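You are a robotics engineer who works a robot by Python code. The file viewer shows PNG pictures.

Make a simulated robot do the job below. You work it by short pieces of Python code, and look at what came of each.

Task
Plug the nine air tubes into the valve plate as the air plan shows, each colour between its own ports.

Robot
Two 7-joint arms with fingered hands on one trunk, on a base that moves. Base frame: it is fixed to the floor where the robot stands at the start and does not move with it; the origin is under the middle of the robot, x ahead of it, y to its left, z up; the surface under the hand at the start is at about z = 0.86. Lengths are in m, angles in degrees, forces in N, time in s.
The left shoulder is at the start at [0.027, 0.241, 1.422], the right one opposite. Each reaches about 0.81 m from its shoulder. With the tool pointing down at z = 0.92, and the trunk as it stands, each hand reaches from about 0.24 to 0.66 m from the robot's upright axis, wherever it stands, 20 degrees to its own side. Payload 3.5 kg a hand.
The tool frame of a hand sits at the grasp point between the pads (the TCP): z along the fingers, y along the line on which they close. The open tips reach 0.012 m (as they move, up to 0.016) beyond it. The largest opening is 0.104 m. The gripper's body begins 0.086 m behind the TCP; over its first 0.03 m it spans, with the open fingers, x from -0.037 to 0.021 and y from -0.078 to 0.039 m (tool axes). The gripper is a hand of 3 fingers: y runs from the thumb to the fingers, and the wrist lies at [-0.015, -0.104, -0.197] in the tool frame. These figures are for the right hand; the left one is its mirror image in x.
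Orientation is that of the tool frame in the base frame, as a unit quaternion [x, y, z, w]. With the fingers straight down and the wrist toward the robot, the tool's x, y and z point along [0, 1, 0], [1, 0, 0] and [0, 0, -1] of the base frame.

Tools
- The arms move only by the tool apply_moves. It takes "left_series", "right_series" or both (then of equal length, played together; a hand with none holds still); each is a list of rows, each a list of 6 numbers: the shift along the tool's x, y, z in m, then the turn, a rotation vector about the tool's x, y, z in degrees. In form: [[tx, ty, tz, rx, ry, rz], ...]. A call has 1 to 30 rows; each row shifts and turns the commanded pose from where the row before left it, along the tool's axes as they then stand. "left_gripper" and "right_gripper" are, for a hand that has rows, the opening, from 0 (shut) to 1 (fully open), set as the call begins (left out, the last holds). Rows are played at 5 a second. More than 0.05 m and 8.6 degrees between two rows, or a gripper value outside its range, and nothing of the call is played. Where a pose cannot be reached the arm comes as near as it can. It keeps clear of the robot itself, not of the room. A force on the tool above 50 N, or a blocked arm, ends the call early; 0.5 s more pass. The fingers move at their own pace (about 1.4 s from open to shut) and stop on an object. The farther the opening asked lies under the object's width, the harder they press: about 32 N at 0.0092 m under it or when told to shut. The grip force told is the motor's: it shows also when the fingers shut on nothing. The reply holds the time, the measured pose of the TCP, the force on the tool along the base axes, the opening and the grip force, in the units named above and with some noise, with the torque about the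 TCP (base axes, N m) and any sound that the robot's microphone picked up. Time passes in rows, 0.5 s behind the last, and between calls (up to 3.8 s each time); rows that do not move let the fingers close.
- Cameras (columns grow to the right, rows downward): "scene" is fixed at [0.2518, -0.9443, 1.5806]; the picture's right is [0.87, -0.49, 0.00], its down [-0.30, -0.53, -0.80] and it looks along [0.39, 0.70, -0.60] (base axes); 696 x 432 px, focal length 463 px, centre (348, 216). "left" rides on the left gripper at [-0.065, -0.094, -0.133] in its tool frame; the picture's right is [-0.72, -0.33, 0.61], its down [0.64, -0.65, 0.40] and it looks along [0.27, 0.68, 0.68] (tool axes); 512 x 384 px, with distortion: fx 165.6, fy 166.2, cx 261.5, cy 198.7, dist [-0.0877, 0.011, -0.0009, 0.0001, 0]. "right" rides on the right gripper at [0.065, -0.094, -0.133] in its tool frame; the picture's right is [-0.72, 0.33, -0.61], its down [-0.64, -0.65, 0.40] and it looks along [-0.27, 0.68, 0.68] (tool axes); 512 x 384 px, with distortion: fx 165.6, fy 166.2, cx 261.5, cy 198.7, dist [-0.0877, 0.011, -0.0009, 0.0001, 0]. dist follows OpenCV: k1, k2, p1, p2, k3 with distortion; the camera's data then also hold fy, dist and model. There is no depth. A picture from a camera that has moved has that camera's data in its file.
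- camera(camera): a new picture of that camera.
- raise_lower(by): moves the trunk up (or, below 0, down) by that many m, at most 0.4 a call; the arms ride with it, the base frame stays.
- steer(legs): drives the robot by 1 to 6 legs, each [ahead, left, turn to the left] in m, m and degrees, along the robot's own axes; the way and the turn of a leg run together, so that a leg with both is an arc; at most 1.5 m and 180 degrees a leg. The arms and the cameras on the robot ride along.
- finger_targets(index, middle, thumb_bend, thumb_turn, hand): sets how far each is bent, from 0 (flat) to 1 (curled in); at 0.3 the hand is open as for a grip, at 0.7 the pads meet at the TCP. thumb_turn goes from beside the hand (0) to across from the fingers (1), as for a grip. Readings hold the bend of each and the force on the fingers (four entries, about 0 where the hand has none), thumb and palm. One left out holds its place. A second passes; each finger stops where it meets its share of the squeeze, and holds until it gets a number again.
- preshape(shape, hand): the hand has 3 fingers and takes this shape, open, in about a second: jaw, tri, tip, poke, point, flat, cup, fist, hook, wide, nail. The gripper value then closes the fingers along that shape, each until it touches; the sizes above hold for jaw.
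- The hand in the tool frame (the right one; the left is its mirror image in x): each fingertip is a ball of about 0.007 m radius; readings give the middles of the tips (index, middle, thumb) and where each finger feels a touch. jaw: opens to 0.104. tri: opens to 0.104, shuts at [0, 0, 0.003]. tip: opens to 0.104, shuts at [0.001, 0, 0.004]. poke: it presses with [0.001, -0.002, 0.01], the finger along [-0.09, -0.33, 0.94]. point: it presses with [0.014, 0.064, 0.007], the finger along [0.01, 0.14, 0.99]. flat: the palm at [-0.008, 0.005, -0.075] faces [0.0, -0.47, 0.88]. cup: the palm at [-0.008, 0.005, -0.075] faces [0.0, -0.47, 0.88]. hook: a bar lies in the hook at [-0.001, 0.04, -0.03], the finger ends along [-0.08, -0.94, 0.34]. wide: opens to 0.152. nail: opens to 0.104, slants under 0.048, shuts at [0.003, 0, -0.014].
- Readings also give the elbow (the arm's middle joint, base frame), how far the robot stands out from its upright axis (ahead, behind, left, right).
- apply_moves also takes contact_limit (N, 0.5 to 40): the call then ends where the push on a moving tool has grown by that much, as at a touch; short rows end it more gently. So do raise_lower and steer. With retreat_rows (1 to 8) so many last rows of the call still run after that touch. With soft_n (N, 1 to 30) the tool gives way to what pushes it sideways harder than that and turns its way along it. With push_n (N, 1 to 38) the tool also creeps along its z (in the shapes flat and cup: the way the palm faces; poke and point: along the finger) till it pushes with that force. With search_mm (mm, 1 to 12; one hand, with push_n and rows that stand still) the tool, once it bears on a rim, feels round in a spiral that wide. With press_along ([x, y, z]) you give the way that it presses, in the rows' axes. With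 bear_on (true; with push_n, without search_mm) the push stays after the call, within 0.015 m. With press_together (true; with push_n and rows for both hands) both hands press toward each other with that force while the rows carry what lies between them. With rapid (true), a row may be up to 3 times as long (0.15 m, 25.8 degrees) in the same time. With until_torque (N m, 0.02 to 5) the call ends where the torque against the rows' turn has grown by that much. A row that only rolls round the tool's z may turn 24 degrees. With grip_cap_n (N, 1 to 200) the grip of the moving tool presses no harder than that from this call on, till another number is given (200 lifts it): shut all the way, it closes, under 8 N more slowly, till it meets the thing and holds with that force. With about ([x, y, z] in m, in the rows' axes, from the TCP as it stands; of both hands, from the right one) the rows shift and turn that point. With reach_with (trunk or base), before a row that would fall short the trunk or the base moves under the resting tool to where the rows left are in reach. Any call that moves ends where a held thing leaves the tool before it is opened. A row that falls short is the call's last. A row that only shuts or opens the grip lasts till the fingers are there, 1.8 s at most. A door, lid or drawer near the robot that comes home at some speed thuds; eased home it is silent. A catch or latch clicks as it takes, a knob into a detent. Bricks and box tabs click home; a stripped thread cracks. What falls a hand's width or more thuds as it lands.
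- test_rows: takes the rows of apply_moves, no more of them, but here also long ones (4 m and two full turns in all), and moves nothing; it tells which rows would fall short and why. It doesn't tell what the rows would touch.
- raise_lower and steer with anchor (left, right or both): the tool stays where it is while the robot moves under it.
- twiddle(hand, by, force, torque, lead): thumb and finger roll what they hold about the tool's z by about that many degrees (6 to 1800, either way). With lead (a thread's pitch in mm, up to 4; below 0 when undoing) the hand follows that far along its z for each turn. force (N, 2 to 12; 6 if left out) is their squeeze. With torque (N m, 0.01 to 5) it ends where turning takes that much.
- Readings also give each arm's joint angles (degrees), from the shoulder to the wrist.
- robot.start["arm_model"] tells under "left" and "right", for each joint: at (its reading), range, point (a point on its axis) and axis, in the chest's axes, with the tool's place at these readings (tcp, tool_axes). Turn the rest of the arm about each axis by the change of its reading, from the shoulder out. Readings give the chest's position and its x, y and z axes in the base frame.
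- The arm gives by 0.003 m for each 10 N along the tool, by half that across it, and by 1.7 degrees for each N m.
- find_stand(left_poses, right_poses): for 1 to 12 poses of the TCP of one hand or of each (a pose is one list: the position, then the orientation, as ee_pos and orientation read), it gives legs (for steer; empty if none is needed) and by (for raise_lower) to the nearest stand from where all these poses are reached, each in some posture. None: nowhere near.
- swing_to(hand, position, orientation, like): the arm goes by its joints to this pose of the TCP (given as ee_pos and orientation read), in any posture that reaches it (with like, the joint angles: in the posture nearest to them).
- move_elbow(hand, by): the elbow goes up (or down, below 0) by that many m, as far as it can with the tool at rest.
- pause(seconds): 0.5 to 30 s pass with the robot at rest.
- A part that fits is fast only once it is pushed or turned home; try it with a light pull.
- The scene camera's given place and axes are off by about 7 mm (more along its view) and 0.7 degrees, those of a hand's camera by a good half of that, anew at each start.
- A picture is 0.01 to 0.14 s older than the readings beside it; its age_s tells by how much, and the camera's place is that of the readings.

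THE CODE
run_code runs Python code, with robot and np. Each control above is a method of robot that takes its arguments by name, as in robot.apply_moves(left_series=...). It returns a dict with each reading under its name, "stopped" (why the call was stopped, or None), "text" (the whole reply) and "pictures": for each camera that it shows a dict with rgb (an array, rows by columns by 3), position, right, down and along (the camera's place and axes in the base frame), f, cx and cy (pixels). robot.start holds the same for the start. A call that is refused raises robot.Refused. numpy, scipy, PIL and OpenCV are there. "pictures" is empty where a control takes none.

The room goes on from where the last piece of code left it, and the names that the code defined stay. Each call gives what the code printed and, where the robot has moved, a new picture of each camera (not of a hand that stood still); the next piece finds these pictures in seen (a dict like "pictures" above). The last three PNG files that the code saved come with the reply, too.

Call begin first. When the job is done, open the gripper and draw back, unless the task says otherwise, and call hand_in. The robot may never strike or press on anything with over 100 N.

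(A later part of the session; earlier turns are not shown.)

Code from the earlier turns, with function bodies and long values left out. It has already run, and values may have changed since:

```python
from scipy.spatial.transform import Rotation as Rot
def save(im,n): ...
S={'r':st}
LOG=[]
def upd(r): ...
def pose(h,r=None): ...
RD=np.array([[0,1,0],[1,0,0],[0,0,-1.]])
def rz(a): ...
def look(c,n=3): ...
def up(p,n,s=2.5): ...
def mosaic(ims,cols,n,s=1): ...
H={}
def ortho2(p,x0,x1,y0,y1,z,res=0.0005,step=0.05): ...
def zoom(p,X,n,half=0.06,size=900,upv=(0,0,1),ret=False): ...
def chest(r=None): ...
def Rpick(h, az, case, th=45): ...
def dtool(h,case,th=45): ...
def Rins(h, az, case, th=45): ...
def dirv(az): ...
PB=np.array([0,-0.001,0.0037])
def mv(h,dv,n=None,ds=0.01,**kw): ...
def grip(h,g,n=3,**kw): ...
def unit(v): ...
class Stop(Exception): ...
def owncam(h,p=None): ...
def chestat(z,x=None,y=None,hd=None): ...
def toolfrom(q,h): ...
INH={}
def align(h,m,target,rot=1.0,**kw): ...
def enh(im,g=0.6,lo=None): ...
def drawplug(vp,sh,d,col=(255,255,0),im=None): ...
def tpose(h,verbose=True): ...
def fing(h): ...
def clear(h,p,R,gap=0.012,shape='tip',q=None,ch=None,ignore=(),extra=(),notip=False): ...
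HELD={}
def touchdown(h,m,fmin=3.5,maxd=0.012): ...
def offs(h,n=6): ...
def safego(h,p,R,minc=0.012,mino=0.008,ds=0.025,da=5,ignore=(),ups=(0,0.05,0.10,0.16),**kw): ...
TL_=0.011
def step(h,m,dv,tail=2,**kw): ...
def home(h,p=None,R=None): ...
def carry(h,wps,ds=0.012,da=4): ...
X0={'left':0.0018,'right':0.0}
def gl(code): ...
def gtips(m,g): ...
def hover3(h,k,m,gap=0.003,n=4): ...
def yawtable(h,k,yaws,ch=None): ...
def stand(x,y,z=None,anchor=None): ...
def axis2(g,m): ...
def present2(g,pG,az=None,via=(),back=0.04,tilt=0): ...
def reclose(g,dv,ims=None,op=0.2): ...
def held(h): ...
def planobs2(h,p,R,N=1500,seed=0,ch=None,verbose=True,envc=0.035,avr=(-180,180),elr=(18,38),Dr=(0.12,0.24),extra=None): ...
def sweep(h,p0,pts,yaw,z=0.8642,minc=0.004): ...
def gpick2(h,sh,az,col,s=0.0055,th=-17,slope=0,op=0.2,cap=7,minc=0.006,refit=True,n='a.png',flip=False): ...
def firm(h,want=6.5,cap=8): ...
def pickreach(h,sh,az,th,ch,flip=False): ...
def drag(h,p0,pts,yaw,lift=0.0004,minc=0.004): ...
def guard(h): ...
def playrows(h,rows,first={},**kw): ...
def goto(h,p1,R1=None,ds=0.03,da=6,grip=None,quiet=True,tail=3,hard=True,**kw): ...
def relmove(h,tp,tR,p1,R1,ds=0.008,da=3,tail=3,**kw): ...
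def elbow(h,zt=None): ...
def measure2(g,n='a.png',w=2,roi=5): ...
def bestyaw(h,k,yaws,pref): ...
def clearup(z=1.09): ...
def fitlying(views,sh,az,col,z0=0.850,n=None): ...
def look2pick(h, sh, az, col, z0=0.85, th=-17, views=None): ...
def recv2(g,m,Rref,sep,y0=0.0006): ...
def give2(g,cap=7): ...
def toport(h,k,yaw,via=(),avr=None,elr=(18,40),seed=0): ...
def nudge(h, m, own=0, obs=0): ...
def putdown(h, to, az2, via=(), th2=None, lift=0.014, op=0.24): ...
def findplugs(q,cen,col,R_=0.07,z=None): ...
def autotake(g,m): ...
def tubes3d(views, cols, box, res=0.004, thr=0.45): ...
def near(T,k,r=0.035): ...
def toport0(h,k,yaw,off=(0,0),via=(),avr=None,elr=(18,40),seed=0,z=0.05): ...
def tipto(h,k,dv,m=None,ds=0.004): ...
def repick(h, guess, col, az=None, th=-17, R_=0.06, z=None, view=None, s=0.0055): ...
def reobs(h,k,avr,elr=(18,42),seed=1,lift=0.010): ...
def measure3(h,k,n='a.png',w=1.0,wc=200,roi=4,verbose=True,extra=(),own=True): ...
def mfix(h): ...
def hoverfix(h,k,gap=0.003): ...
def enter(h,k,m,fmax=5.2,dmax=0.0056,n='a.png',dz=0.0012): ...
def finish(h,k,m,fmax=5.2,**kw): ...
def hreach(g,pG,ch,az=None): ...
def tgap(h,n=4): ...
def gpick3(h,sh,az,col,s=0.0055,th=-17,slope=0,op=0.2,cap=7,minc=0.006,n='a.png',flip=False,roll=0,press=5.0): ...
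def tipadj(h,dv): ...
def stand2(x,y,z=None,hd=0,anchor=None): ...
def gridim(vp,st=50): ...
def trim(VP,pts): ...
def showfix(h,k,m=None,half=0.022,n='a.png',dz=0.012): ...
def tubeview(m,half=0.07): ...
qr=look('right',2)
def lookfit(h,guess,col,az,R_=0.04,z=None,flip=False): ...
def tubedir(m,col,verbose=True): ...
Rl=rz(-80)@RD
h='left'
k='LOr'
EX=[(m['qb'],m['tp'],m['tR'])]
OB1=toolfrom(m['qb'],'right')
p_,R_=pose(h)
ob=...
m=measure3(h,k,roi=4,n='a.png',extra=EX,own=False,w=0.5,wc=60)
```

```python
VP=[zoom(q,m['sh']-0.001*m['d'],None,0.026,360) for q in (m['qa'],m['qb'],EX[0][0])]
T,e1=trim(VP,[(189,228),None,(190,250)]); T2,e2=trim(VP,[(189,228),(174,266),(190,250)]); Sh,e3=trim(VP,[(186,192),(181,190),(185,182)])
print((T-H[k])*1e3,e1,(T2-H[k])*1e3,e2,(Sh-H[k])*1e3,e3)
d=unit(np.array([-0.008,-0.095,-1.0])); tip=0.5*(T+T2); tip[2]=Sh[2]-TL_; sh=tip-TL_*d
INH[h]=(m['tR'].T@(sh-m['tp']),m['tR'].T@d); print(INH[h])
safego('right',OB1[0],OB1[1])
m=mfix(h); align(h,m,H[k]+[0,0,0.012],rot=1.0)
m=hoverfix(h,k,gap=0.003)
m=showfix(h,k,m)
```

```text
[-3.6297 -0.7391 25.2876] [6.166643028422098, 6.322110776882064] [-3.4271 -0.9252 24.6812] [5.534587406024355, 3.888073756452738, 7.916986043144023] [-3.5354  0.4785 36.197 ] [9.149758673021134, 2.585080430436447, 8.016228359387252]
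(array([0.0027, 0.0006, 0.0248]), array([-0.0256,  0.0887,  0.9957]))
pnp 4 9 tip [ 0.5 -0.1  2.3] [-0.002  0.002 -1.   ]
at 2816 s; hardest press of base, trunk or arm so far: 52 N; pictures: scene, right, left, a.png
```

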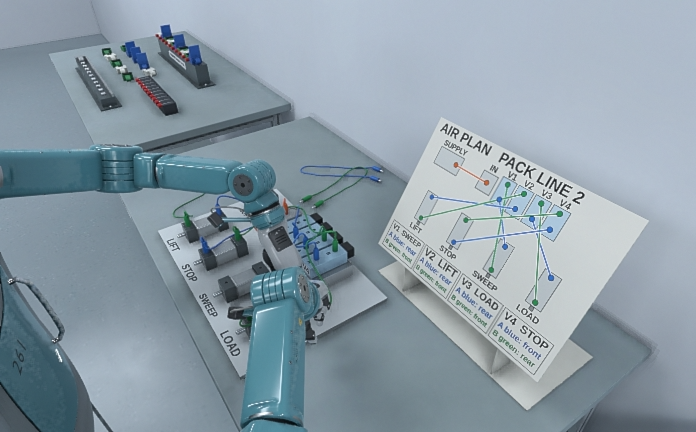

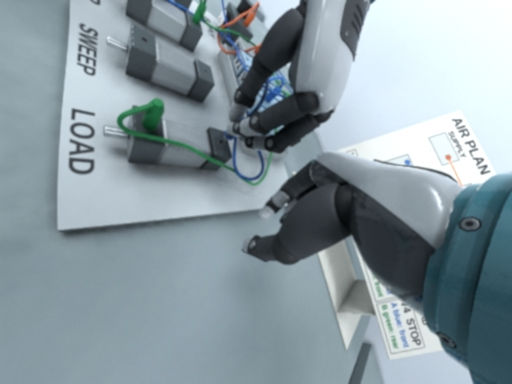

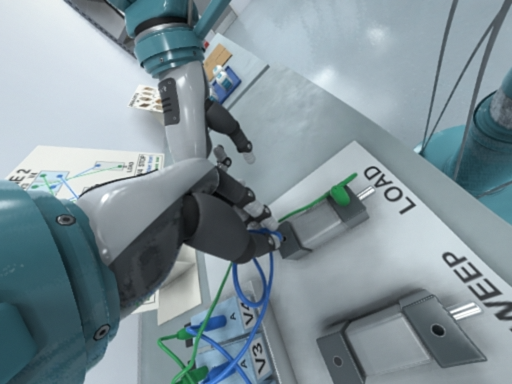

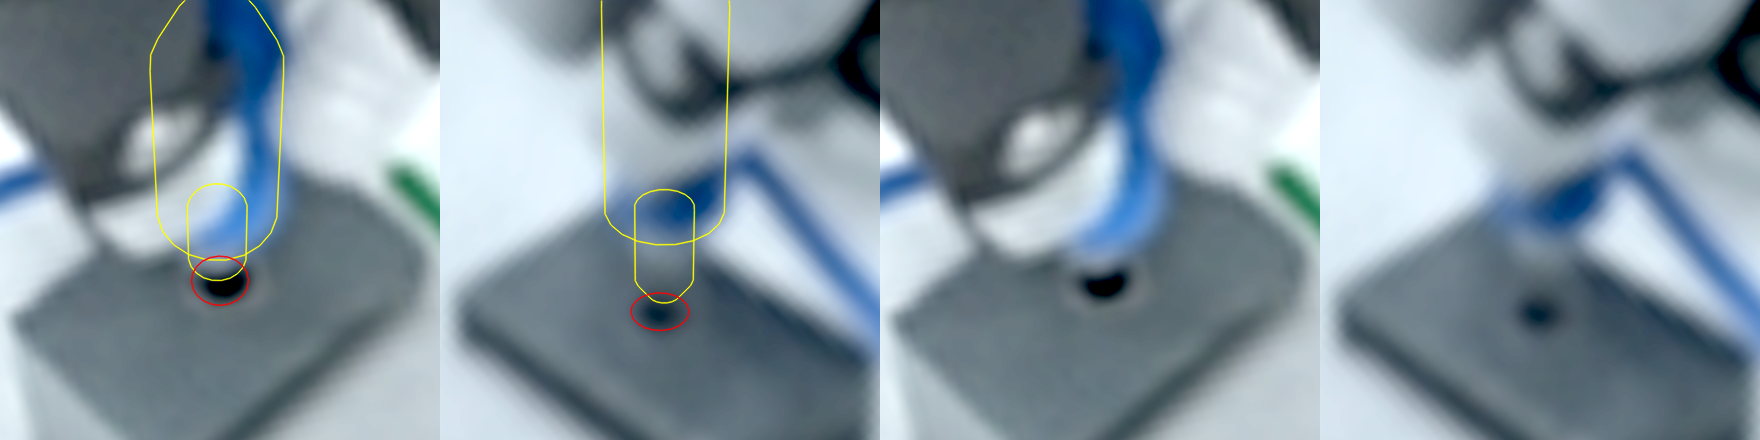

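```python
z_=lambda q:unit(np.cross(unit(m['tip']-q['position']),[0,0,1]))
dv=0.3*z_(m['qa'])+0.3*z_(m['qb'])+[0,0,0.6]
m=tipadj(h,dv)
m=finish(h,k,m,yaw=-80)
```

```text
[-0.3, 1.0, 2.9] F-0.1 | [-0.9, 0.1, 2.9] F-0.3 | [-0.1, 0.4, 2.7] F-0.3 | [-0.2, 0.5, 1.6] F-0.2 | [1.0, -0.8, 0.3] F-0.4 | [0.1, -0.2, -0.7] F-0.4 | [0.0, -0.4, -1.5] F0.1 | [-0.2, 0.3, -2.4] F1.2 | [0.1, -0.1, -3.8] F2.3 | [0.2, -0.3, -4.3] F4.0 | [0.2, -0.4, -4.3] F3.3 | [0.1, -0.2, -5.9] F3.9 [] 
tips=[[-0.0091, 0.0052, 0.0041], [0.0086, 0.0091, 0.0041], [0.0001, -0.0109, 0.0041]] ff=[4.1, 6.7, 0.0, 0.0, 8.1, 0.0] g=7.4 w=0.0005 F=[-0.3, -1.0, 4.4] [ 1.2  0.4 11.4]
at [-0.2  0.4  0.1] [0.0, 0.1, 0.0, 0.0, 0.1, 0.0]
tips=[[-0.0086, 0.0078, 0.0036], [0.009, 0.0098, 0.0036], [-0.001, -0.011, 0.0023]] ff=[3.9, 2.7, 0.0, 0.0, 6.0, 0.0] g=5.9 w=0.0041 F=[0.1, 0.6, -0.6] [ 1.1  0.8 12. ]
[-0.0, 0.2, 25.9] F[-0.1, 0.4, -0.5] c[0.3, 0.3, 11.4] | [-0.1, 0.3, 25.6] F[0.0, 0.1, 1.6] c[-0.1, 1.2, 12.2] | [0.1, 0.0, 25.0] F[-0.3, 0.0, 4.6] c[1.3, 2.0, 10.9] | [0.2, -0.4, 24.2] F[0.4, 1.5, 7.7] c[-0.1, 2.4, 11.1] | [0.4, -0.6, 23.7] F[-0.9, 1.3, 10.1] c[1.1, 1.8, 10.6] | [0.5, -0.8, 23.0] F[-2.0, 2.0, 12.5] c[0.8, 1.1, 10.7] | [-0.0, -0.4, 21.8] F[-2.0, 1.8, 13.8] c[0.8, 1.1, 10.7] | [-0.3, -0.1, 18.2] F[-0.5, 1.8, 10.8] c[0.8, 1.1, 10.7]
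SNAP tips=[[-0.0085, 0.0064, 0.0043], [0.0092, 0.0078, 0.0032], [-0.0002, -0.0096, 0.0032]] ff=[10.2, 9.1, 0.0, 0.0, 15.6, 0.1] g=14.1 w=0.0037 F=[-0.5, 1.8, 10.8]
shift None [0.4581, -0.3265, 0.9861] tips=[[-0.009, 0.0193, 0.0048], [0.0093, 0.0197, 0.0035], [0.0006, -0.0195, 0.0026]] ff=[0.0, 0.0, 0.0, 0.1, 0.0, 0.0] g=0.0 w=0.025 F=[0.4, -0.6, 0.1] []
at 2846 s; hardest press of base, trunk or arm so far: 52 N; pictures: scene, left, b.png, a.png
```

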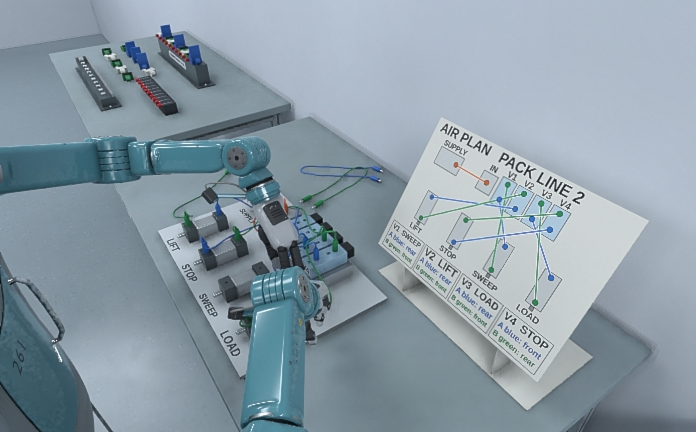

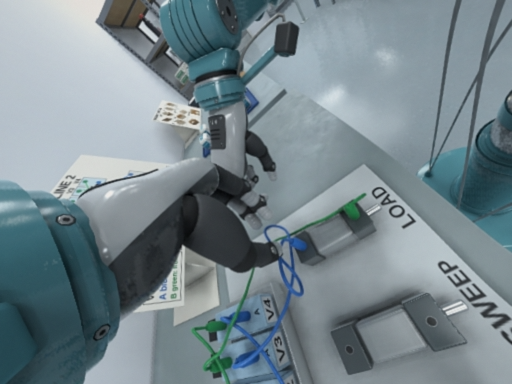

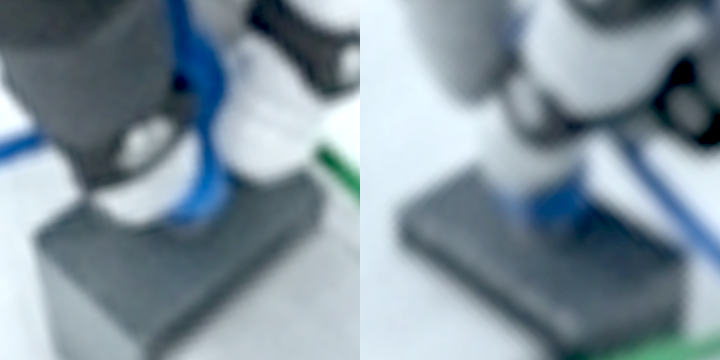

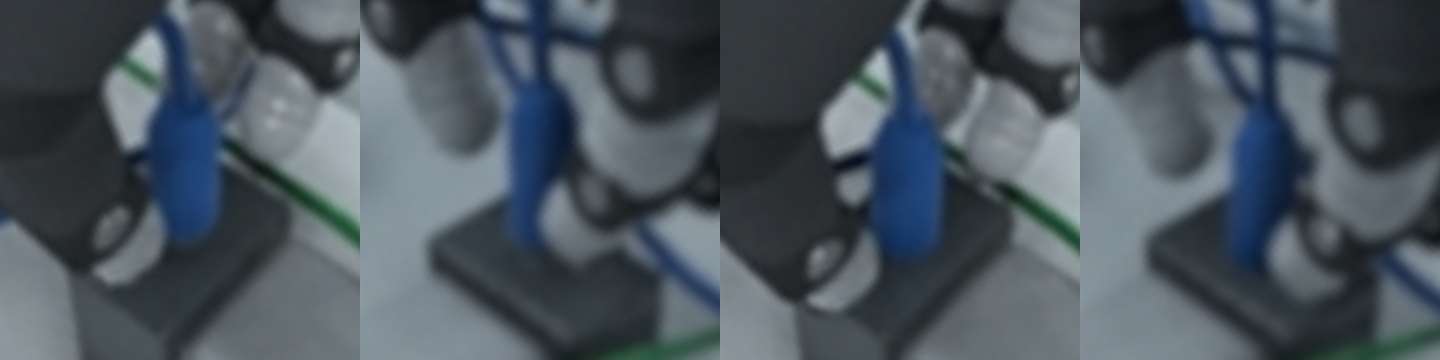

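```python
clearup(1.09)
home('left',[0.43,-0.18,1.13],Rins('left',-90,2,60))
home('right',[0.42,-0.68,1.13],Rins('right',80,2,60))
for xy in ((0.668,0.032),(0.683,-0.007)):
    print(xy,clear('right',np.r_[np.array(xy)-0.0055*dirv(198)[:2],0.8624],Rpick('right',198,2,-17),0.024,ignore=('table',)))
    for hd in (15,0,-15):
        print(hd,[(y,pickreach('right',xy,198,-17,chestat(1.24,0.05,y,hd))) for y in (0.1,0.2,0.3,0.4)])
for hh in ('left','right'):
    for k_ in ('V1B','V1A','V2B'):
        ch=chestat(1.25,0.03,-0.15 if hh=='left' else -0.05)
        print(hh,k_,[(a,b,c) for a,b,c,d in yawtable(hh,k_,range(-105,16,15) if hh=='left' else range(-15,106,15),ch)])
```

```text
elbow left None [0.1334, 0.0564, 1.1329] [43.7, 53.9, -15.7, 117.6, 71.1, -80.3, 48.8]
elbow right None [0.1142, -0.9176, 1.1379] [37.4, 58.0, -11.3, 125.6, 64.6, -81.0, 61.6]
(0.668, 0.032) (19.0, 'palm', 'knob')
15 [(0.1, 16), (0.2, 21), (0.3, 26), (0.4, 30)]
0 [(0.1, 10), (0.2, 19), (0.3, 26), (0.4, 34)]
-15 [(0.1, -1), (0.2, 4), (0.3, 16), (0.4, 23)]
(0.683, -0.007) (31.6, 'wrist', 'knob')
15 [(0.1, 19), (0.2, 24), (0.3, 28), (0.4, 34)]
0 [(0.1, 13), (0.2, 22), (0.3, 29), (0.4, 37)]
-15 [(0.1, -1), (0.2, -1), (0.3, 16), (0.4, 22)]
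left V1B [(-105, 21, 8.4), (-90, 31, 8.4), (-75, 35, 8.4), (-60, 43, 8.4), (-45, 38, 8.4), (-30, 36, 8.4), (-15, 33, 8.4), (0, 28, 8.4), (15, 20, 8.4)]
left V1A [(-105, 34, 3.3), (-90, 39, 6.4), (-75, 47, 5.6), (-60, 48, 5.2), (-45, 41, 8.4), (-30, 37, 8.4), (-15, 29, 8.4), (0, 20, 8.4), (15, 12, 8.4)]
left V2B [(-105, -1, 3.3), (-90, 22, 6.4), (-75, 28, 5.6), (-60, 31, 5.2), (-45, 31, 8.4), (-30, 30, 8.4), (-15, 27, 6.6), (0, 23, 2.3), (15, 18, 3.4)]
right V1B [(-15, 19, 8.4), (0, 27, 8.4), (15, 35, 8.4), (30, 48, 8.4), (45, 52, 8.4), (60, 52, 8.4), (75, 43, 8.4), (90, 38, 8.4), (105, 30, 8.4)]
right V1A [(-15, 12, 8.4), (0, 21, 8.4), (15, 30, 8.4), (30, 38, 8.4), (45, 44, 8.4), (60, 46, 8.4), (75, 57, 4.4), (90, 40, -0.2), (105, 47, 1.1)]
right V2B [(-15, 20, 6.6), (0, 28, 2.3), (15, 42, 3.4), (30, 49, 8.4), (45, 53, 8.4), (60, 57, 8.4), (75, 43, 4.4), (90, 48, -0.2), (105, 36, 1.1)]
at 2859 s; hardest press of base, trunk or arm so far: 52 N; pictures: scene, right, left
```

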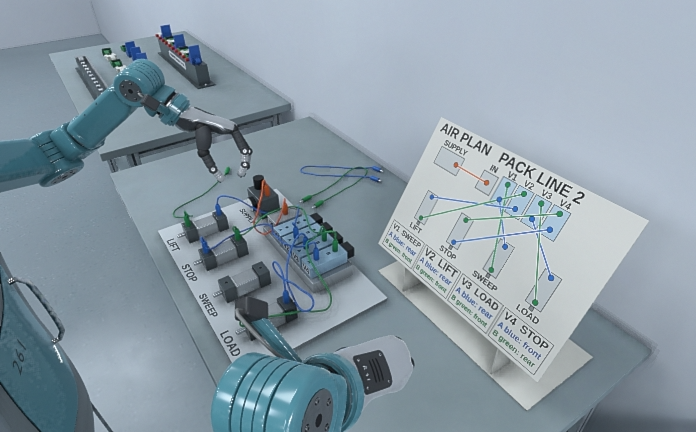

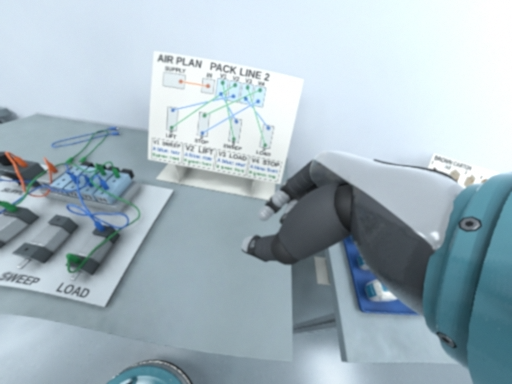

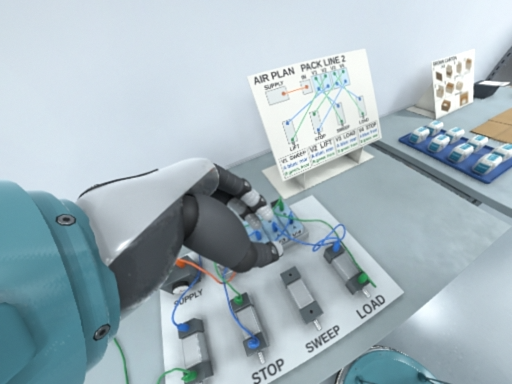

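```python
stand2(0.0,0.30,1.26,0)
stand2(0.05,0.30,1.24,0)
s2,a2=lookfit('right',(0.683,-0.007),'g',198,R_=0.035)
print(clear('right',np.r_[s2[:2]-0.0055*dirv(a2)[:2],0.8624],Rpick('right',a2,2,-17),0.024,ignore=('table',)))
```

```text
steer None [0.0002, 0.2981, 0.2]
[0.0323, 0.3009, 1.2627] [0.4834, 0.5421, 1.1301] [0.4713, 0.044, 1.1308]
steer None [0.0491, 0.3002, 0.5]
trunk None
[0.0858, 0.302, 1.2438] [0.5326, 0.5438, 1.1096] [0.5213, 0.0447, 1.1091]
pnp 0 [([0.682, -0.005, 0.856], -161, 361)]
[ 0.6813 -0.0057  0.8562] -160.9 0.08
(30.0, 'wrist', 'knob')
at 2870 s; hardest press of base, trunk or arm so far: 52 N; pictures: scene, right, left, b.png
```

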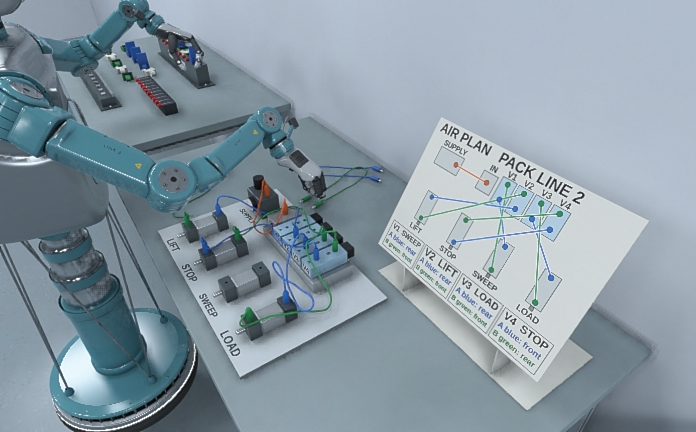

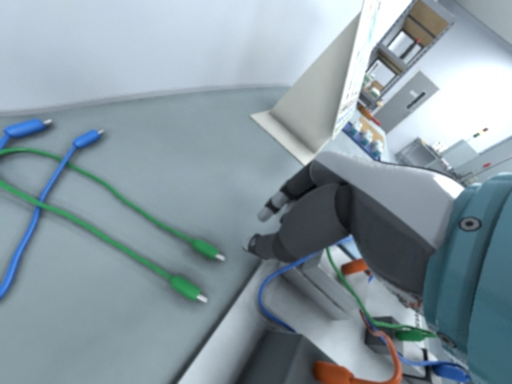

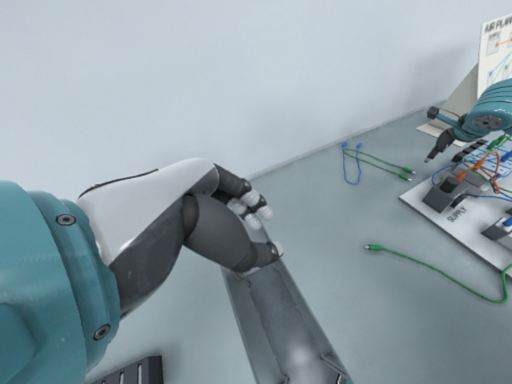

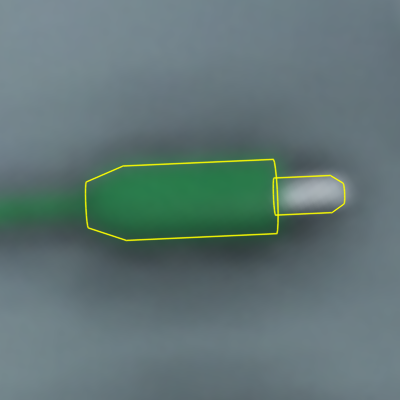

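```python
gpick3('right',s2,a2,'g',roll=0.5,op=0.2)
firm('right',want=6.0); print(tgap('right'))
```

```text
touch True [ 1.1  0.3 -0.9] [1.4, 0.0, 0.0, 0.1, 3.5, 0.0] [-0.2, 0.5, 4.8]
light [4.2, 0.0, 0.0, 0.0, 1.0, 0.0] [-0.19, -0.87, 4.96]
pressed 2 [5.2, 0.0, 0.0, 0.0, 2.7, 0.0] [-0.52, 0.11, 7.47]
tips=[[0.0009, 0.0105, 0.0038], [-0.0083, -0.0041, -0.054], [-0.0005, -0.0122, 0.0032]] ff=[2.1, 0.0, 0.0, 0.1, 2.1, 0.0] g=3.6 w=0.0077 F=[-0.9, -1.1, -0.4]
contact offset mm (index,thumb) [1.4 1.5] plug offset ~2.9 gap 22.5 Tn [4.8 4.2] Cn [3.4 2.7] Ty [ 5.8 -5.9] [3.1, 0.0, 0.0, 0.0, 2.8, 0.1]
gap,force (22.0, 2.8)
firm 14.3 tips=[[0.001, 0.0102, 0.0041], [-0.0082, -0.0013, -0.0587], [0.0017, -0.0111, 0.002]] ff=[5.4, 0.0, 0.1, 0.0, 5.6, 0.0] g=6.7 w=0.0084 F=[-0.2, 0.2, 0.7]
(21.3, 5.5)
at 2890 s; hardest press of base, trunk or arm so far: 52 N; pictures: scene, right, a.png
```

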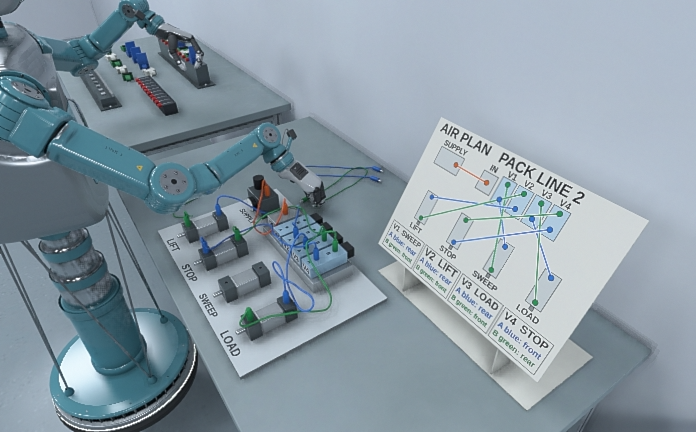

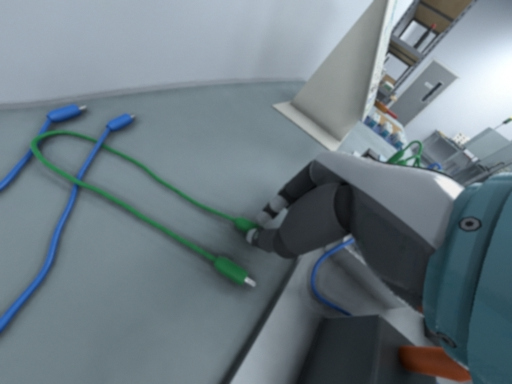

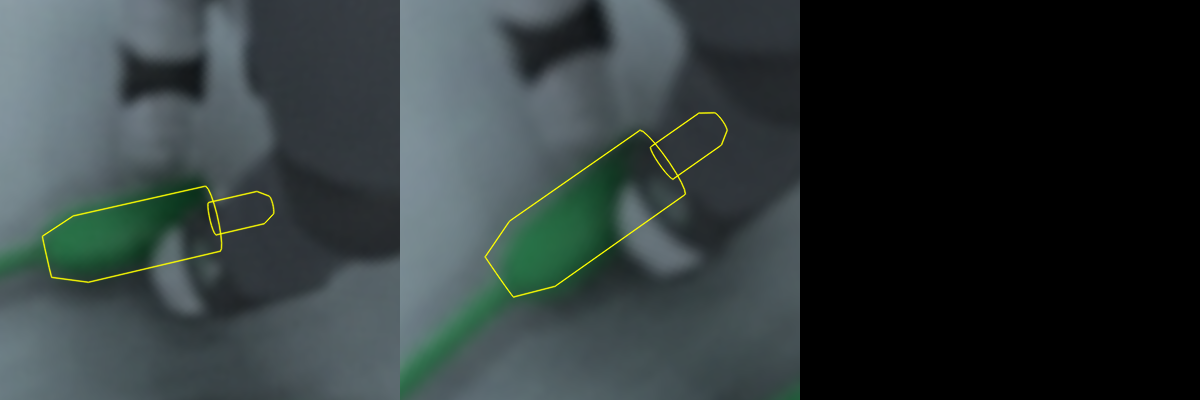

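```python
R0=pose('right')[1]
carry('right',[(np.array([0.70,-0.01,0.92]),R0),(np.array([0.70,-0.02,0.96]),Rpick('right',240,2,-15))])
stand2(0.05,0.10,1.25,0,anchor='right')
carry('right',[(np.array([0.68,-0.04,0.99]),Rpick('right',270,2,0))])
stand2(0.05,-0.05,1.25,0,anchor='right')
print(tgap('right'),[(az,hreach('right',(0.62,-0.06,1.05),chest(),az)) for az in (95,103,112,120)])
m=present2('right',[0.62,-0.06,1.05],az=108,via=[(np.array([0.65,-0.05,1.035]),Rins('right',100,2,50))],back=0.055)
print(tgap('right')); tubeview(m); tubedir(m,'g')
```

```text
goto right p=[ 0.7005 -0.0204  0.9594] F=[-0.6, -1.2, 0.4] w=0.0 g=5.9 q=[56.2, 38.1, -39.7, 79.0, 32.3, -71.0, 59.4] stop=stopped in row 12 (right hand): the held thing left the tool; the commanded pose is now the measured one err 0.9mm 0.5deg
Traceback (most recent call last):
  File "code294", line 2, in <module>
    carry('right',[(np.array([0.70,-0.01,0.92]),R0),(np.array([0.70,-0.02,0.96]),Rpick('right',240,2,-15))])
    ~~~~~^^^^^^^^^^^^^^^^^^^^^^^^^^^^^^^^^^^^^^^^^^^^^^^^^^^^^^^^^^^^^^^^^^^^^^^^^^^^^^^^^^^^^^^^^^^^^^^^^^^
  File "code88", line 6, in carry
    goto(h,p,R,ds=ds,da=da,tail=1)
    ~~~~^^^^^^^^^^^^^^^^^^^^^^^^^^
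  File "code175", line 24, in goto
    if hard and (r['stopped'] or e>0.012 or ea>5): raise Stop(r['stopped'] or 'short')
                                                   ^^^^^^^^^^^^^^^^^^^^^^^^^^^^^^^^^^^
Stop: stopped in row 12 (right hand): the held thing left the tool; the commanded pose is now the measured one
at 2895 s; hardest press of base, trunk or arm so far: 52 N; pictures: scene, right
```

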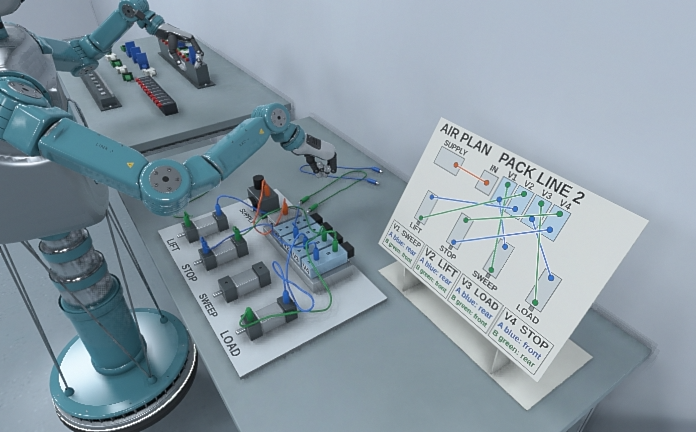

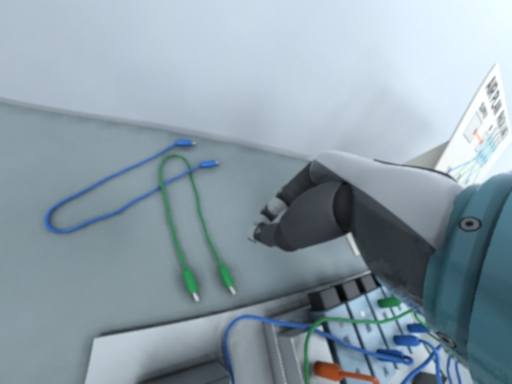

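```python
HELD.pop('right',None)
def gpick4(h,sh,az,col,s=0.006,th=-17,op=0.2,minc=0.006,n='a.png',flip=False,roll=0.5,press=5.5,cap=12):
    sh=np.array(sh,float); case=1 if flip else 2; dvv=dirv(az)
    R=Rpick(h,az,case,th); R=Rot.from_rotvec(dirv(az)*np.radians(roll)*np.sign((np.cross(dirv(az),R[:,1]))[2])*-1).as_matrix()@R
    p=sh+[0,0,0.0025]-s*dirv(az)-R@(PB+[X0[h],0,0])
    if S['r'][h+'_shape']!='tip': upd(robot.preshape(shape='tip',hand=h))
    grip(h,op,grip_cap_n=200); ims=[]
    if np.linalg.norm(pose(h)[0]-p)>0.03:
        safego(h,p+[0,0,0.04],R,minc=minc)
        m=tpose(h,False); relmove(h,m['tp'],m['tR'],p+[0,0,0.014],R)
    m=tpose(h,False); relmove(h,m['tp'],m['tR'],p+[0,0,0.004],R,tail=2,ds=0.004)
    ok=touchdown(h,m,maxd=0.014); m=tpose(h,False); print('touch',ok,np.round((m['tp']-p)*1e3,1),S['r'][h+'_finger forces'],S['r'][h+'_force'])
    ims.append(drawplug(zoom(m['qa'],p,None,0.035,400),sh,dvv)); mosaic(ims,3,n)
    if m['tp'][2]-p[2]>0.0035 or not ok: raise Stop('stopped high')
    r=grip(h,0.0,8,grip_cap_n=2)
    for i in range(4):
        if r[h+'_mean force'][2]>press: break
        r=step(h,m,[0,0,-0.0008],tail=3)
    print('pressed',i,r[h+'_finger forces'],r[h+'_mean force'])
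    grip(h,0.0,3,grip_cap_n=6); r=grip(h,0.0,4,grip_cap_n=cap); print('closed',r[h+'_finger forces'],r[h+'_mean force'])
    mv(h,[0,0,0.010],ds=0.003); print(fing(h))
    d=R.T@dvv; th2=np.degrees(np.arcsin(d[2])); d=dtool(h,case,th2); nrm=np.array([-d[2],0,d[0]])*np.sign(d[0])
    INH[h]=(PB+[X0[h],0,0]+s*d+0.0022*nrm,d); HELD[h]=dict(case=case,th=th2,col=col)
    ims.append(drawplug(zoom(owncam(h),PB-0.008*d,None,0.03,400,upv=(0,0,-1)),*INH[h])); mosaic(ims,3,n)
    if not held(h): raise Stop('not held')
    offs(h,3); g=tgap(h); print('gap,force',g); return g
qa=tpose('right',False)['qa']; fp=findplugs(qa,np.array([0.69,0.0]),'g',0.07); print([(np.round(f[0],3).tolist(),round(f[1]),f[2]) for f in fp])
f0=min(fp,key=lambda f:f[0][1])
s2,a2=lookfit('right',f0[0][:2],'g',f0[1],R_=0.035)
g=gpick4('right',s2,a2,'g')
```

```text
[([0.663, -0.015, 0.856], -156, 346), ([0.659, 0.032, 0.856], -157, 339)]
pnp 0 [([0.662, -0.014, 0.856], -156, 366)]
[ 0.6612 -0.0144  0.8562] -156.4 0.08
touch True [0.  0.3 0.8] [4.7, 0.0, 0.1, 0.1, 0.1, 0.0] [-1.5, -0.8, 5.3]
pressed 2 [6.5, 0.1, 0.1, 0.0, 3.7, 0.1] [-0.04, -1.39, 7.02]
closed [13.8, 0.0, 0.0, 0.1, 12.3, 0.1] [-1.08, -1.5, 6.83]
tips=[[0.0012, 0.0099, 0.0041], [-0.0088, -0.0016, -0.0592], [0.0017, -0.0132, 0.003]] ff=[5.1, 0.0, 0.1, 0.0, 4.9, 0.1] g=5.1 w=0.0075 F=[1.1, -0.3, -0.3]
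contact offset mm (index,thumb) [0.9 2.1] plug offset ~3.0 gap 23.1 Tn [4.5 4.5] Cn [3.6 2.4] Ty [ 5.  -7.1] [5.0, 0.0, 0.1, 0.0, 4.7, 0.1]
gap,force (23.1, 4.7)
at 2914 s; hardest press of base, trunk or arm so far: 52 N; pictures: scene, right, b.png, a.png
```

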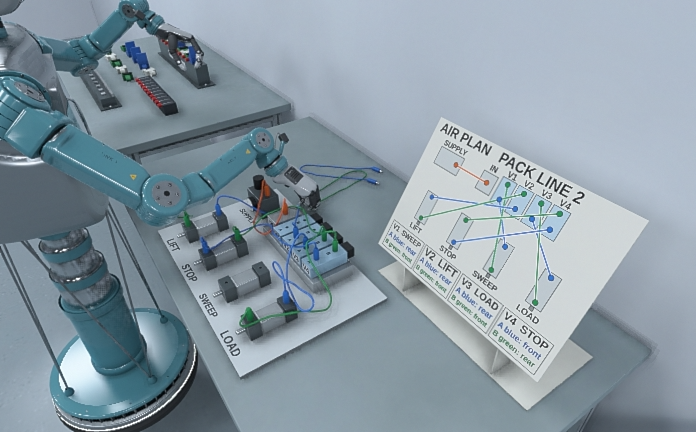

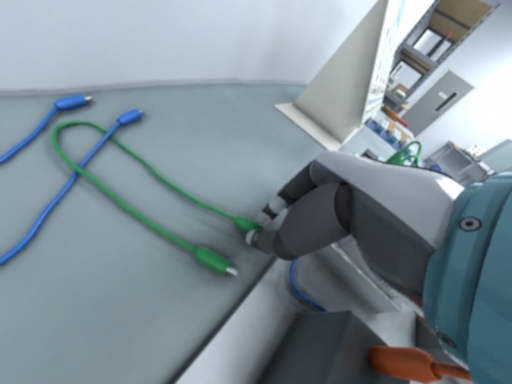

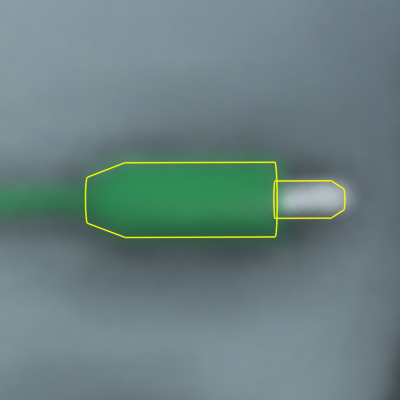

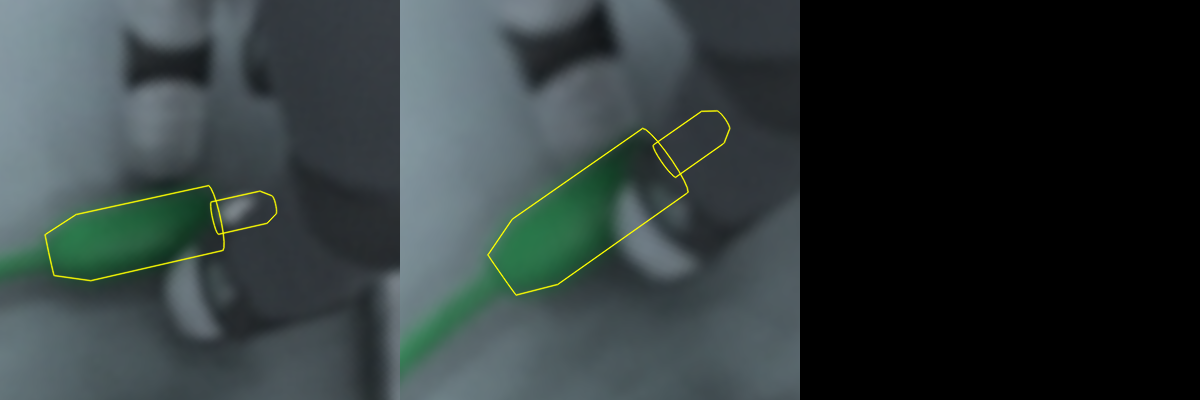

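```python
R0=pose('right')[1]
carry('right',[(np.array([0.685,-0.02,0.885]),R0),(np.array([0.72,-0.05,0.885]),Rpick('right',235,2,-17))],ds=0.008,da=3)
stand2(0.055,0.12,1.24,0,anchor='right')
carry('right',[(np.array([0.725,-0.09,0.89]),Rpick('right',265,2,-12))],ds=0.008,da=3)
print(tgap('right'),fing('right'))
carry('right',[(np.array([0.70,-0.085,0.97]),Rpick('right',268,2,5))],ds=0.008,da=3)
stand2(0.05,-0.07,1.25,0,anchor='right')
print(tgap('right'),[(az,hreach('right',(0.63,-0.08,1.05),chest(),az)) for az in (95,103,112,120)])
```

```text
carried [4.9, 0.0, 0.0, 0.0, 4.7, 0.0] [0.3, -0.2, 0.3]
steer None [0.0565, 0.1214, 0.3]
[0.093, 0.1244, 1.2401] [0.5382, 0.3672, 1.1096] [0.7214, -0.0463, 0.885]
carried [4.5, 0.0, 0.0, 0.1, 4.3, 0.0] [0.0, -0.2, -0.3]
(22.7, 4.2) tips=[[0.0008, 0.0097, 0.0042], [-0.0089, -0.0021, -0.0581], [0.001, -0.0134, 0.0027]] ff=[4.5, 0.0, 0.1, 0.0, 4.2, 0.0] g=5.0 w=0.0075 F=[-0.3, -0.2, -0.7]
carried [4.5, 0.0, 0.0, 0.1, 4.3, 0.0] [-0.9, 0.1, -0.8]
steer None [0.0462, -0.07, 0.4]
[0.0858, -0.0683, 1.2399] [0.5311, 0.176, 1.1077] [0.7003, -0.0865, 0.9689]
(22.7, 4.2) [(95, (52, 41, 36)), (103, (41, 37, 40)), (112, (28, 40, 51)), (120, (26, 50, 52))]
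at 2937 s; hardest press of base, trunk or arm so far: 52 N; pictures: scene, right, left
```

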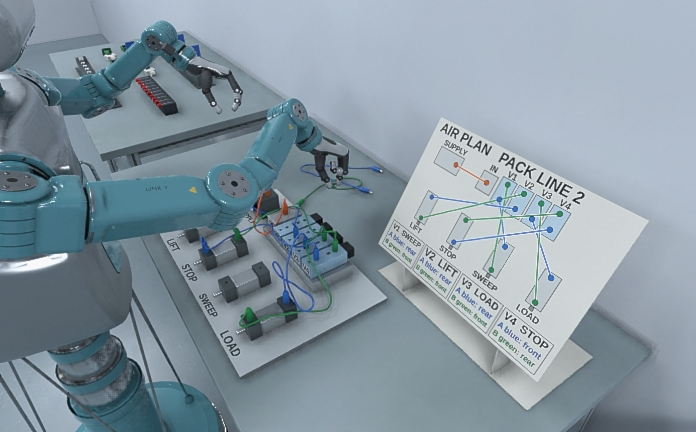

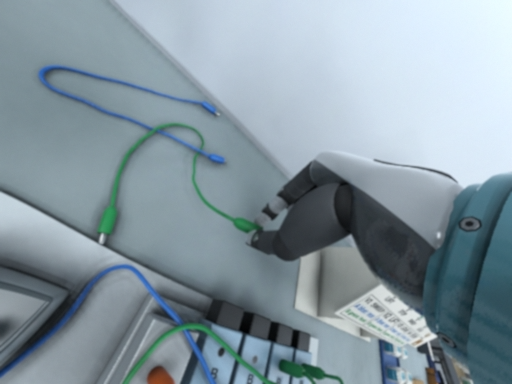

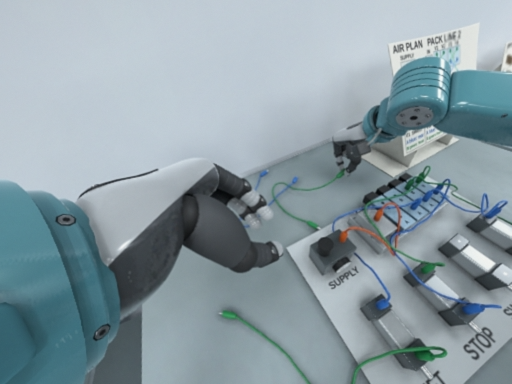

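```python
grip('right',0.0,3,grip_cap_n=14); print(tgap('right'))
m=present2('right',[0.63,-0.09,1.05],az=108,via=[(np.array([0.665,-0.085,1.03]),Rins('right',100,2,50))],back=0.055)
print(tgap('right')); tubeview(m); tubedir(m,'g')
```

```text
(22.4, 5.3)
goto right p=[ 0.6647 -0.0848  1.0311] F=[0.0, -0.8, 0.0] w=0.0 g=1.7 q=[58.5, 15.7, -36.7, 78.5, 55.7, -63.4, 38.2] stop=stopped in row 13 (right hand): the held thing left the tool; the commanded pose is now the measured one err 1.2mm 0.4deg
Traceback (most recent call last):
  File "code297", line 2, in <module>
    m=present2('right',[0.63,-0.09,1.05],az=108,via=[(np.array([0.665,-0.085,1.03]),Rins('right',100,2,50))],back=0.055)
  File "code150", line 6, in present2
    carry(g,list(via)+[(pG,RG)])
    ~~~~~^^^^^^^^^^^^^^^^^^^^^^^
  File "code88", line 6, in carry
    goto(h,p,R,ds=ds,da=da,tail=1)
    ~~~~^^^^^^^^^^^^^^^^^^^^^^^^^^
  File "code175", line 24, in goto
    if hard and (r['stopped'] or e>0.012 or ea>5): raise Stop(r['stopped'] or 'short')
                                                   ^^^^^^^^^^^^^^^^^^^^^^^^^^^^^^^^^^^
Stop: stopped in row 13 (right hand): the held thing left the tool; the commanded pose is now the measured one
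at 2945 s; hardest press of base, trunk or arm so far: 52 N; pictures: scene, right, left
```

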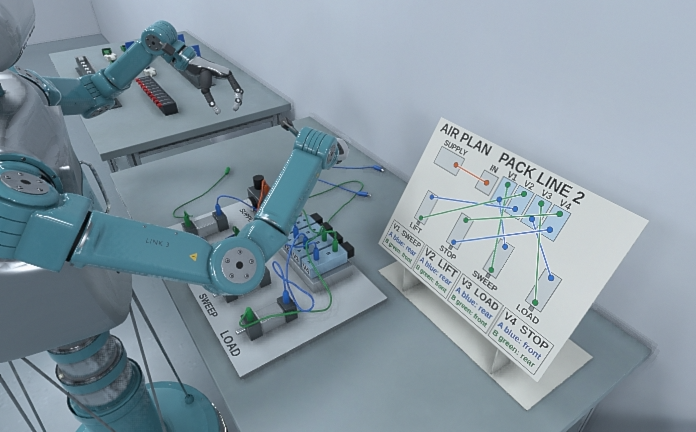

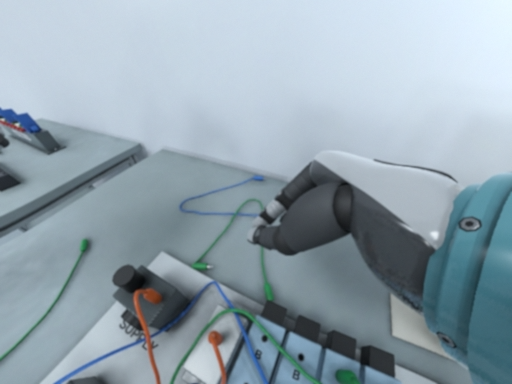

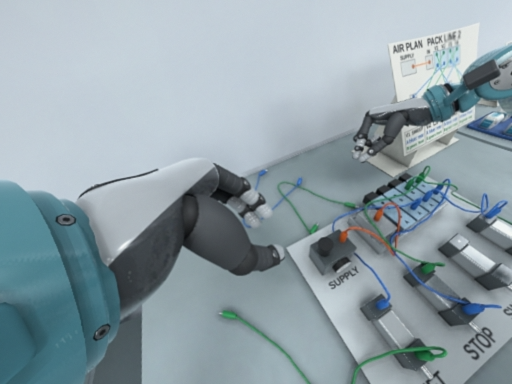

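```python
HELD.pop('right',None); grip('right',0.2,grip_cap_n=200)
safego('right',[0.72,-0.10,1.05],Rpick('right',-90,2,5))
qr=tpose('right',False)['qa']; up(qr,'b.png',2)
save(ortho2(qr,0.55,1.0,-0.2,0.35,0.854),'a.png')
for L in LOG[-40:]:
    if 'right_finger forces' in L: print(L['time'],L['right_finger forces'][0],L['right_finger forces'][4],L['right_gripper_width'],L['right_fingertips'][0],L['right_fingertips'][2],L.get('right_touch'),L['stopped'])
```

```text
2904.0 0.0 0.1 0.0212 [-0.0006, 0.0172, 0.0039] [0.0, -0.018, 0.0034] None None
2904.3 1.4 0.2 0.0212 [-0.0006, 0.0172, 0.0039] [0.0, -0.018, 0.0034] [[-0.0047, 0.0166, 0.0113], None, None] None
2905.0 4.7 0.1 0.0192 [-0.0002, 0.0159, 0.0037] [0.0, -0.018, 0.0034] [[-0.0048, 0.0171, 0.0111], None, None] None
2907.1 3.9 2.3 0.01 [0.0007, 0.0096, 0.0041] [-0.0005, -0.015, 0.0029] [[-0.0019, 0.0069, 0.0082], None, [-0.002, -0.0097, 0.0059]] None
2908.0 4.7 3.7 0.01 [0.0011, 0.0091, 0.0037] [-0.0005, -0.015, 0.0029] [[-0.0019, 0.0079, 0.008], None, [-0.0033, -0.0121, 0.0077]] None
2908.9 6.5 3.7 0.0101 [0.0011, 0.0105, 0.0046] [0.0004, -0.0136, 0.003] [[-0.0029, 0.0092, 0.0089], None, [-0.0029, -0.012, 0.0082]] None
2909.8 10.8 5.4 0.0077 [0.0012, 0.0094, 0.0032] [0.0005, -0.0117, 0.0028] [[-0.0019, 0.0084, 0.0079], None, [0.0007, -0.0075, 0.0052]] None
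2910.7 13.8 12.3 0.0084 [0.0025, 0.0092, 0.0039] [0.0013, -0.0131, 0.0024] [[0.0011, 0.0044, 0.0064], None, [-0.0001, -0.008, 0.0057]] None
2911.8 5.1 4.9 0.0075 [0.0012, 0.0099, 0.0041] [0.0017, -0.0132, 0.003] [[0.0014, 0.0048, 0.0043], None, [0.001, -0.0072, 0.0049]] None
2912.2 5.0 4.7 0.0076 [0.0012, 0.0099, 0.0041] [0.0017, -0.0132, 0.003] [[0.0007, 0.0048, 0.0051], None, [0.0014, -0.007, 0.005]] None
2912.5 4.9 4.8 0.0076 [0.0012, 0.0099, 0.0041] [0.0017, -0.0132, 0.003] [[0.0008, 0.0054, 0.0053], None, [0.0005, -0.007, 0.0046]] None
2912.8 5.0 4.7 0.0076 [0.0012, 0.0099, 0.0041] [0.0017, -0.0132, 0.003] [[0.0004, 0.0047, 0.0042], None, [0.0008, -0.0072, 0.0054]] None
2913.2 5.0 4.8 0.0076 [0.0012, 0.0099, 0.0041] [0.0017, -0.0132, 0.003] [[0.0007, 0.0052, 0.005], None, [-0.0001, -0.0073, 0.005]] None
2913.5 5.0 4.7 0.0075 [0.0012, 0.0099, 0.0041] [0.0017, -0.0132, 0.003] [[0.0018, 0.0047, 0.0054], None, [0.0, -0.0069, 0.0042]] None
2913.8 5.1 4.7 0.0075 [0.0012, 0.0099, 0.0041] [0.0017, -0.0132, 0.003] [[0.0011, 0.0051, 0.005], None, [0.0008, -0.0064, 0.0046]] None
2914.1 5.0 4.7 0.0075 [0.0012, 0.0099, 0.0041] [0.0017, -0.0132, 0.003] [[0.0007, 0.0038, 0.0054], None, [-0.0006, -0.0069, 0.0048]] None
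2915.3 4.9 4.7 0.0075 [0.0012, 0.0099, 0.0041] [0.0017, -0.0132, 0.003] [[0.0008, 0.0049, 0.0055], None, [-0.0003, -0.0064, 0.0056]] None
2918.5 4.9 4.7 0.0075 [0.0012, 0.0099, 0.0041] [0.0017, -0.0132, 0.003] [[0.0007, 0.0046, 0.0045], None, [0.0003, -0.0071, 0.0047]] None
2922.8 4.9 4.7 0.0075 [0.0012, 0.0099, 0.0041] [0.0017, -0.0132, 0.003] [[0.0011, 0.0051, 0.0049], None, [0.0002, -0.0068, 0.0052]] None
2925.6 4.5 4.3 0.0075 [0.0008, 0.0097, 0.0042] [-0.001, -0.0126, 0.0022] [[0.0002, 0.0055, 0.0059], None, [-0.0011, -0.0065, 0.0058]] None
2925.9 4.5 4.2 0.0075 [0.0008, 0.0097, 0.0042] [-0.001, -0.0126, 0.0022] [[-0.0002, 0.0052, 0.0044], None, [-0.0006, -0.0064, 0.0061]] None
2926.3 4.5 4.2 0.0076 [0.0008, 0.0097, 0.0042] [-0.001, -0.0126, 0.0022] [[-0.0001, 0.0048, 0.005], None, [-0.0002, -0.0079, 0.0054]] None
2926.8 4.5 4.2 0.0075 [0.0008, 0.0097, 0.0042] [0.001, -0.0134, 0.0027] [[0.0007, 0.0054, 0.0053], None, [-0.0002, -0.0071, 0.0056]] None
2927.1 4.5 4.2 0.0075 [0.0008, 0.0097, 0.0042] [0.001, -0.0134, 0.0027] [[0.001, 0.0054, 0.0051], None, [-0.0006, -0.0073, 0.0046]] None
2929.7 4.5 4.3 0.0075 [0.0008, 0.0097, 0.0042] [0.0005, -0.013, 0.0036] [[0.0003, 0.0048, 0.0052], None, [0.0003, -0.0072, 0.0048]] None
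2934.4 4.5 4.2 0.0075 [0.0008, 0.0097, 0.0042] [0.0005, -0.013, 0.0036] [[0.001, 0.0046, 0.0051], None, [0.0, -0.0072, 0.005]] None
2934.9 4.5 4.2 0.0075 [0.0008, 0.0097, 0.0042] [0.0005, -0.013, 0.0036] [[0.0005, 0.0057, 0.005], None, [-0.0001, -0.0069, 0.0044]] None
2935.5 4.4 4.2 0.0075 [0.0008, 0.0097, 0.0042] [0.0005, -0.013, 0.0036] [[0.0012, 0.0054, 0.0051], None, [-0.0002, -0.007, 0.0043]] None
2936.1 4.4 4.2 0.0075 [0.0008, 0.0097, 0.0042] [0.0005, -0.013, 0.0036] [[0.0011, 0.0042, 0.0043], None, [-0.0001, -0.0077, 0.0049]] None
2936.7 4.4 4.1 0.0075 [0.0008, 0.0097, 0.0042] [0.0005, -0.013, 0.0036] [[-0.0001, 0.004, 0.0061], None, [0.0001, -0.0064, 0.0048]] None
2937.7 5.4 5.4 0.0078 [0.0008, 0.0097, 0.0042] [0.0011, -0.0127, 0.003] [[0.001, 0.0037, 0.0055], None, [-0.0005, -0.0079, 0.0038]] None
2938.3 5.4 5.3 0.0077 [0.0008, 0.0097, 0.0042] [0.0011, -0.0127, 0.003] [[0.0006, 0.0041, 0.0051], None, [0.0, -0.0078, 0.0051]] None
2939.0 5.5 5.3 0.0077 [0.0008, 0.0097, 0.0042] [0.0011, -0.0127, 0.003] [[0.0015, 0.0033, 0.0047], None, [-0.0001, -0.0085, 0.0038]] None
2939.6 5.5 5.3 0.0077 [0.0008, 0.0097, 0.0042] [0.0011, -0.0127, 0.003] [[0.0013, 0.0039, 0.0056], None, [0.0001, -0.0079, 0.0045]] None
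2940.2 5.5 5.3 0.0077 [0.0008, 0.0097, 0.0042] [0.0011, -0.0127, 0.003] [[0.0006, 0.0038, 0.005], None, [-0.0005, -0.008, 0.0037]] None
2941.6 5.3 5.2 0.0077 [0.0008, 0.0097, 0.0042] [0.0011, -0.0127, 0.003] [[0.0016, 0.0036, 0.0042], None, [0.0001, -0.0082, 0.0034]] None
2945.5 0.0 0.0 0.0 [0.0009, 0.005, 0.0041] [0.0, -0.0085, 0.0028] None stopped in row 13 (right hand): the held thing left the tool; the commanded pose is now the measured one
2946.8 0.0 0.0 0.0207 [0.0004, 0.0169, 0.0042] [0.0004, -0.0179, 0.0027] None None
2949.0 0.1 0.1 0.0207 [0.0004, 0.0169, 0.0042] [0.0004, -0.0179, 0.0027] None None
2950.0 0.0 0.0 0.0207 [0.0004, 0.0169, 0.0042] [0.0004, -0.0179, 0.0027] None None
at 2950 s; hardest press of base, trunk or arm so far: 52 N; pictures: scene, right, b.png, a.png
```

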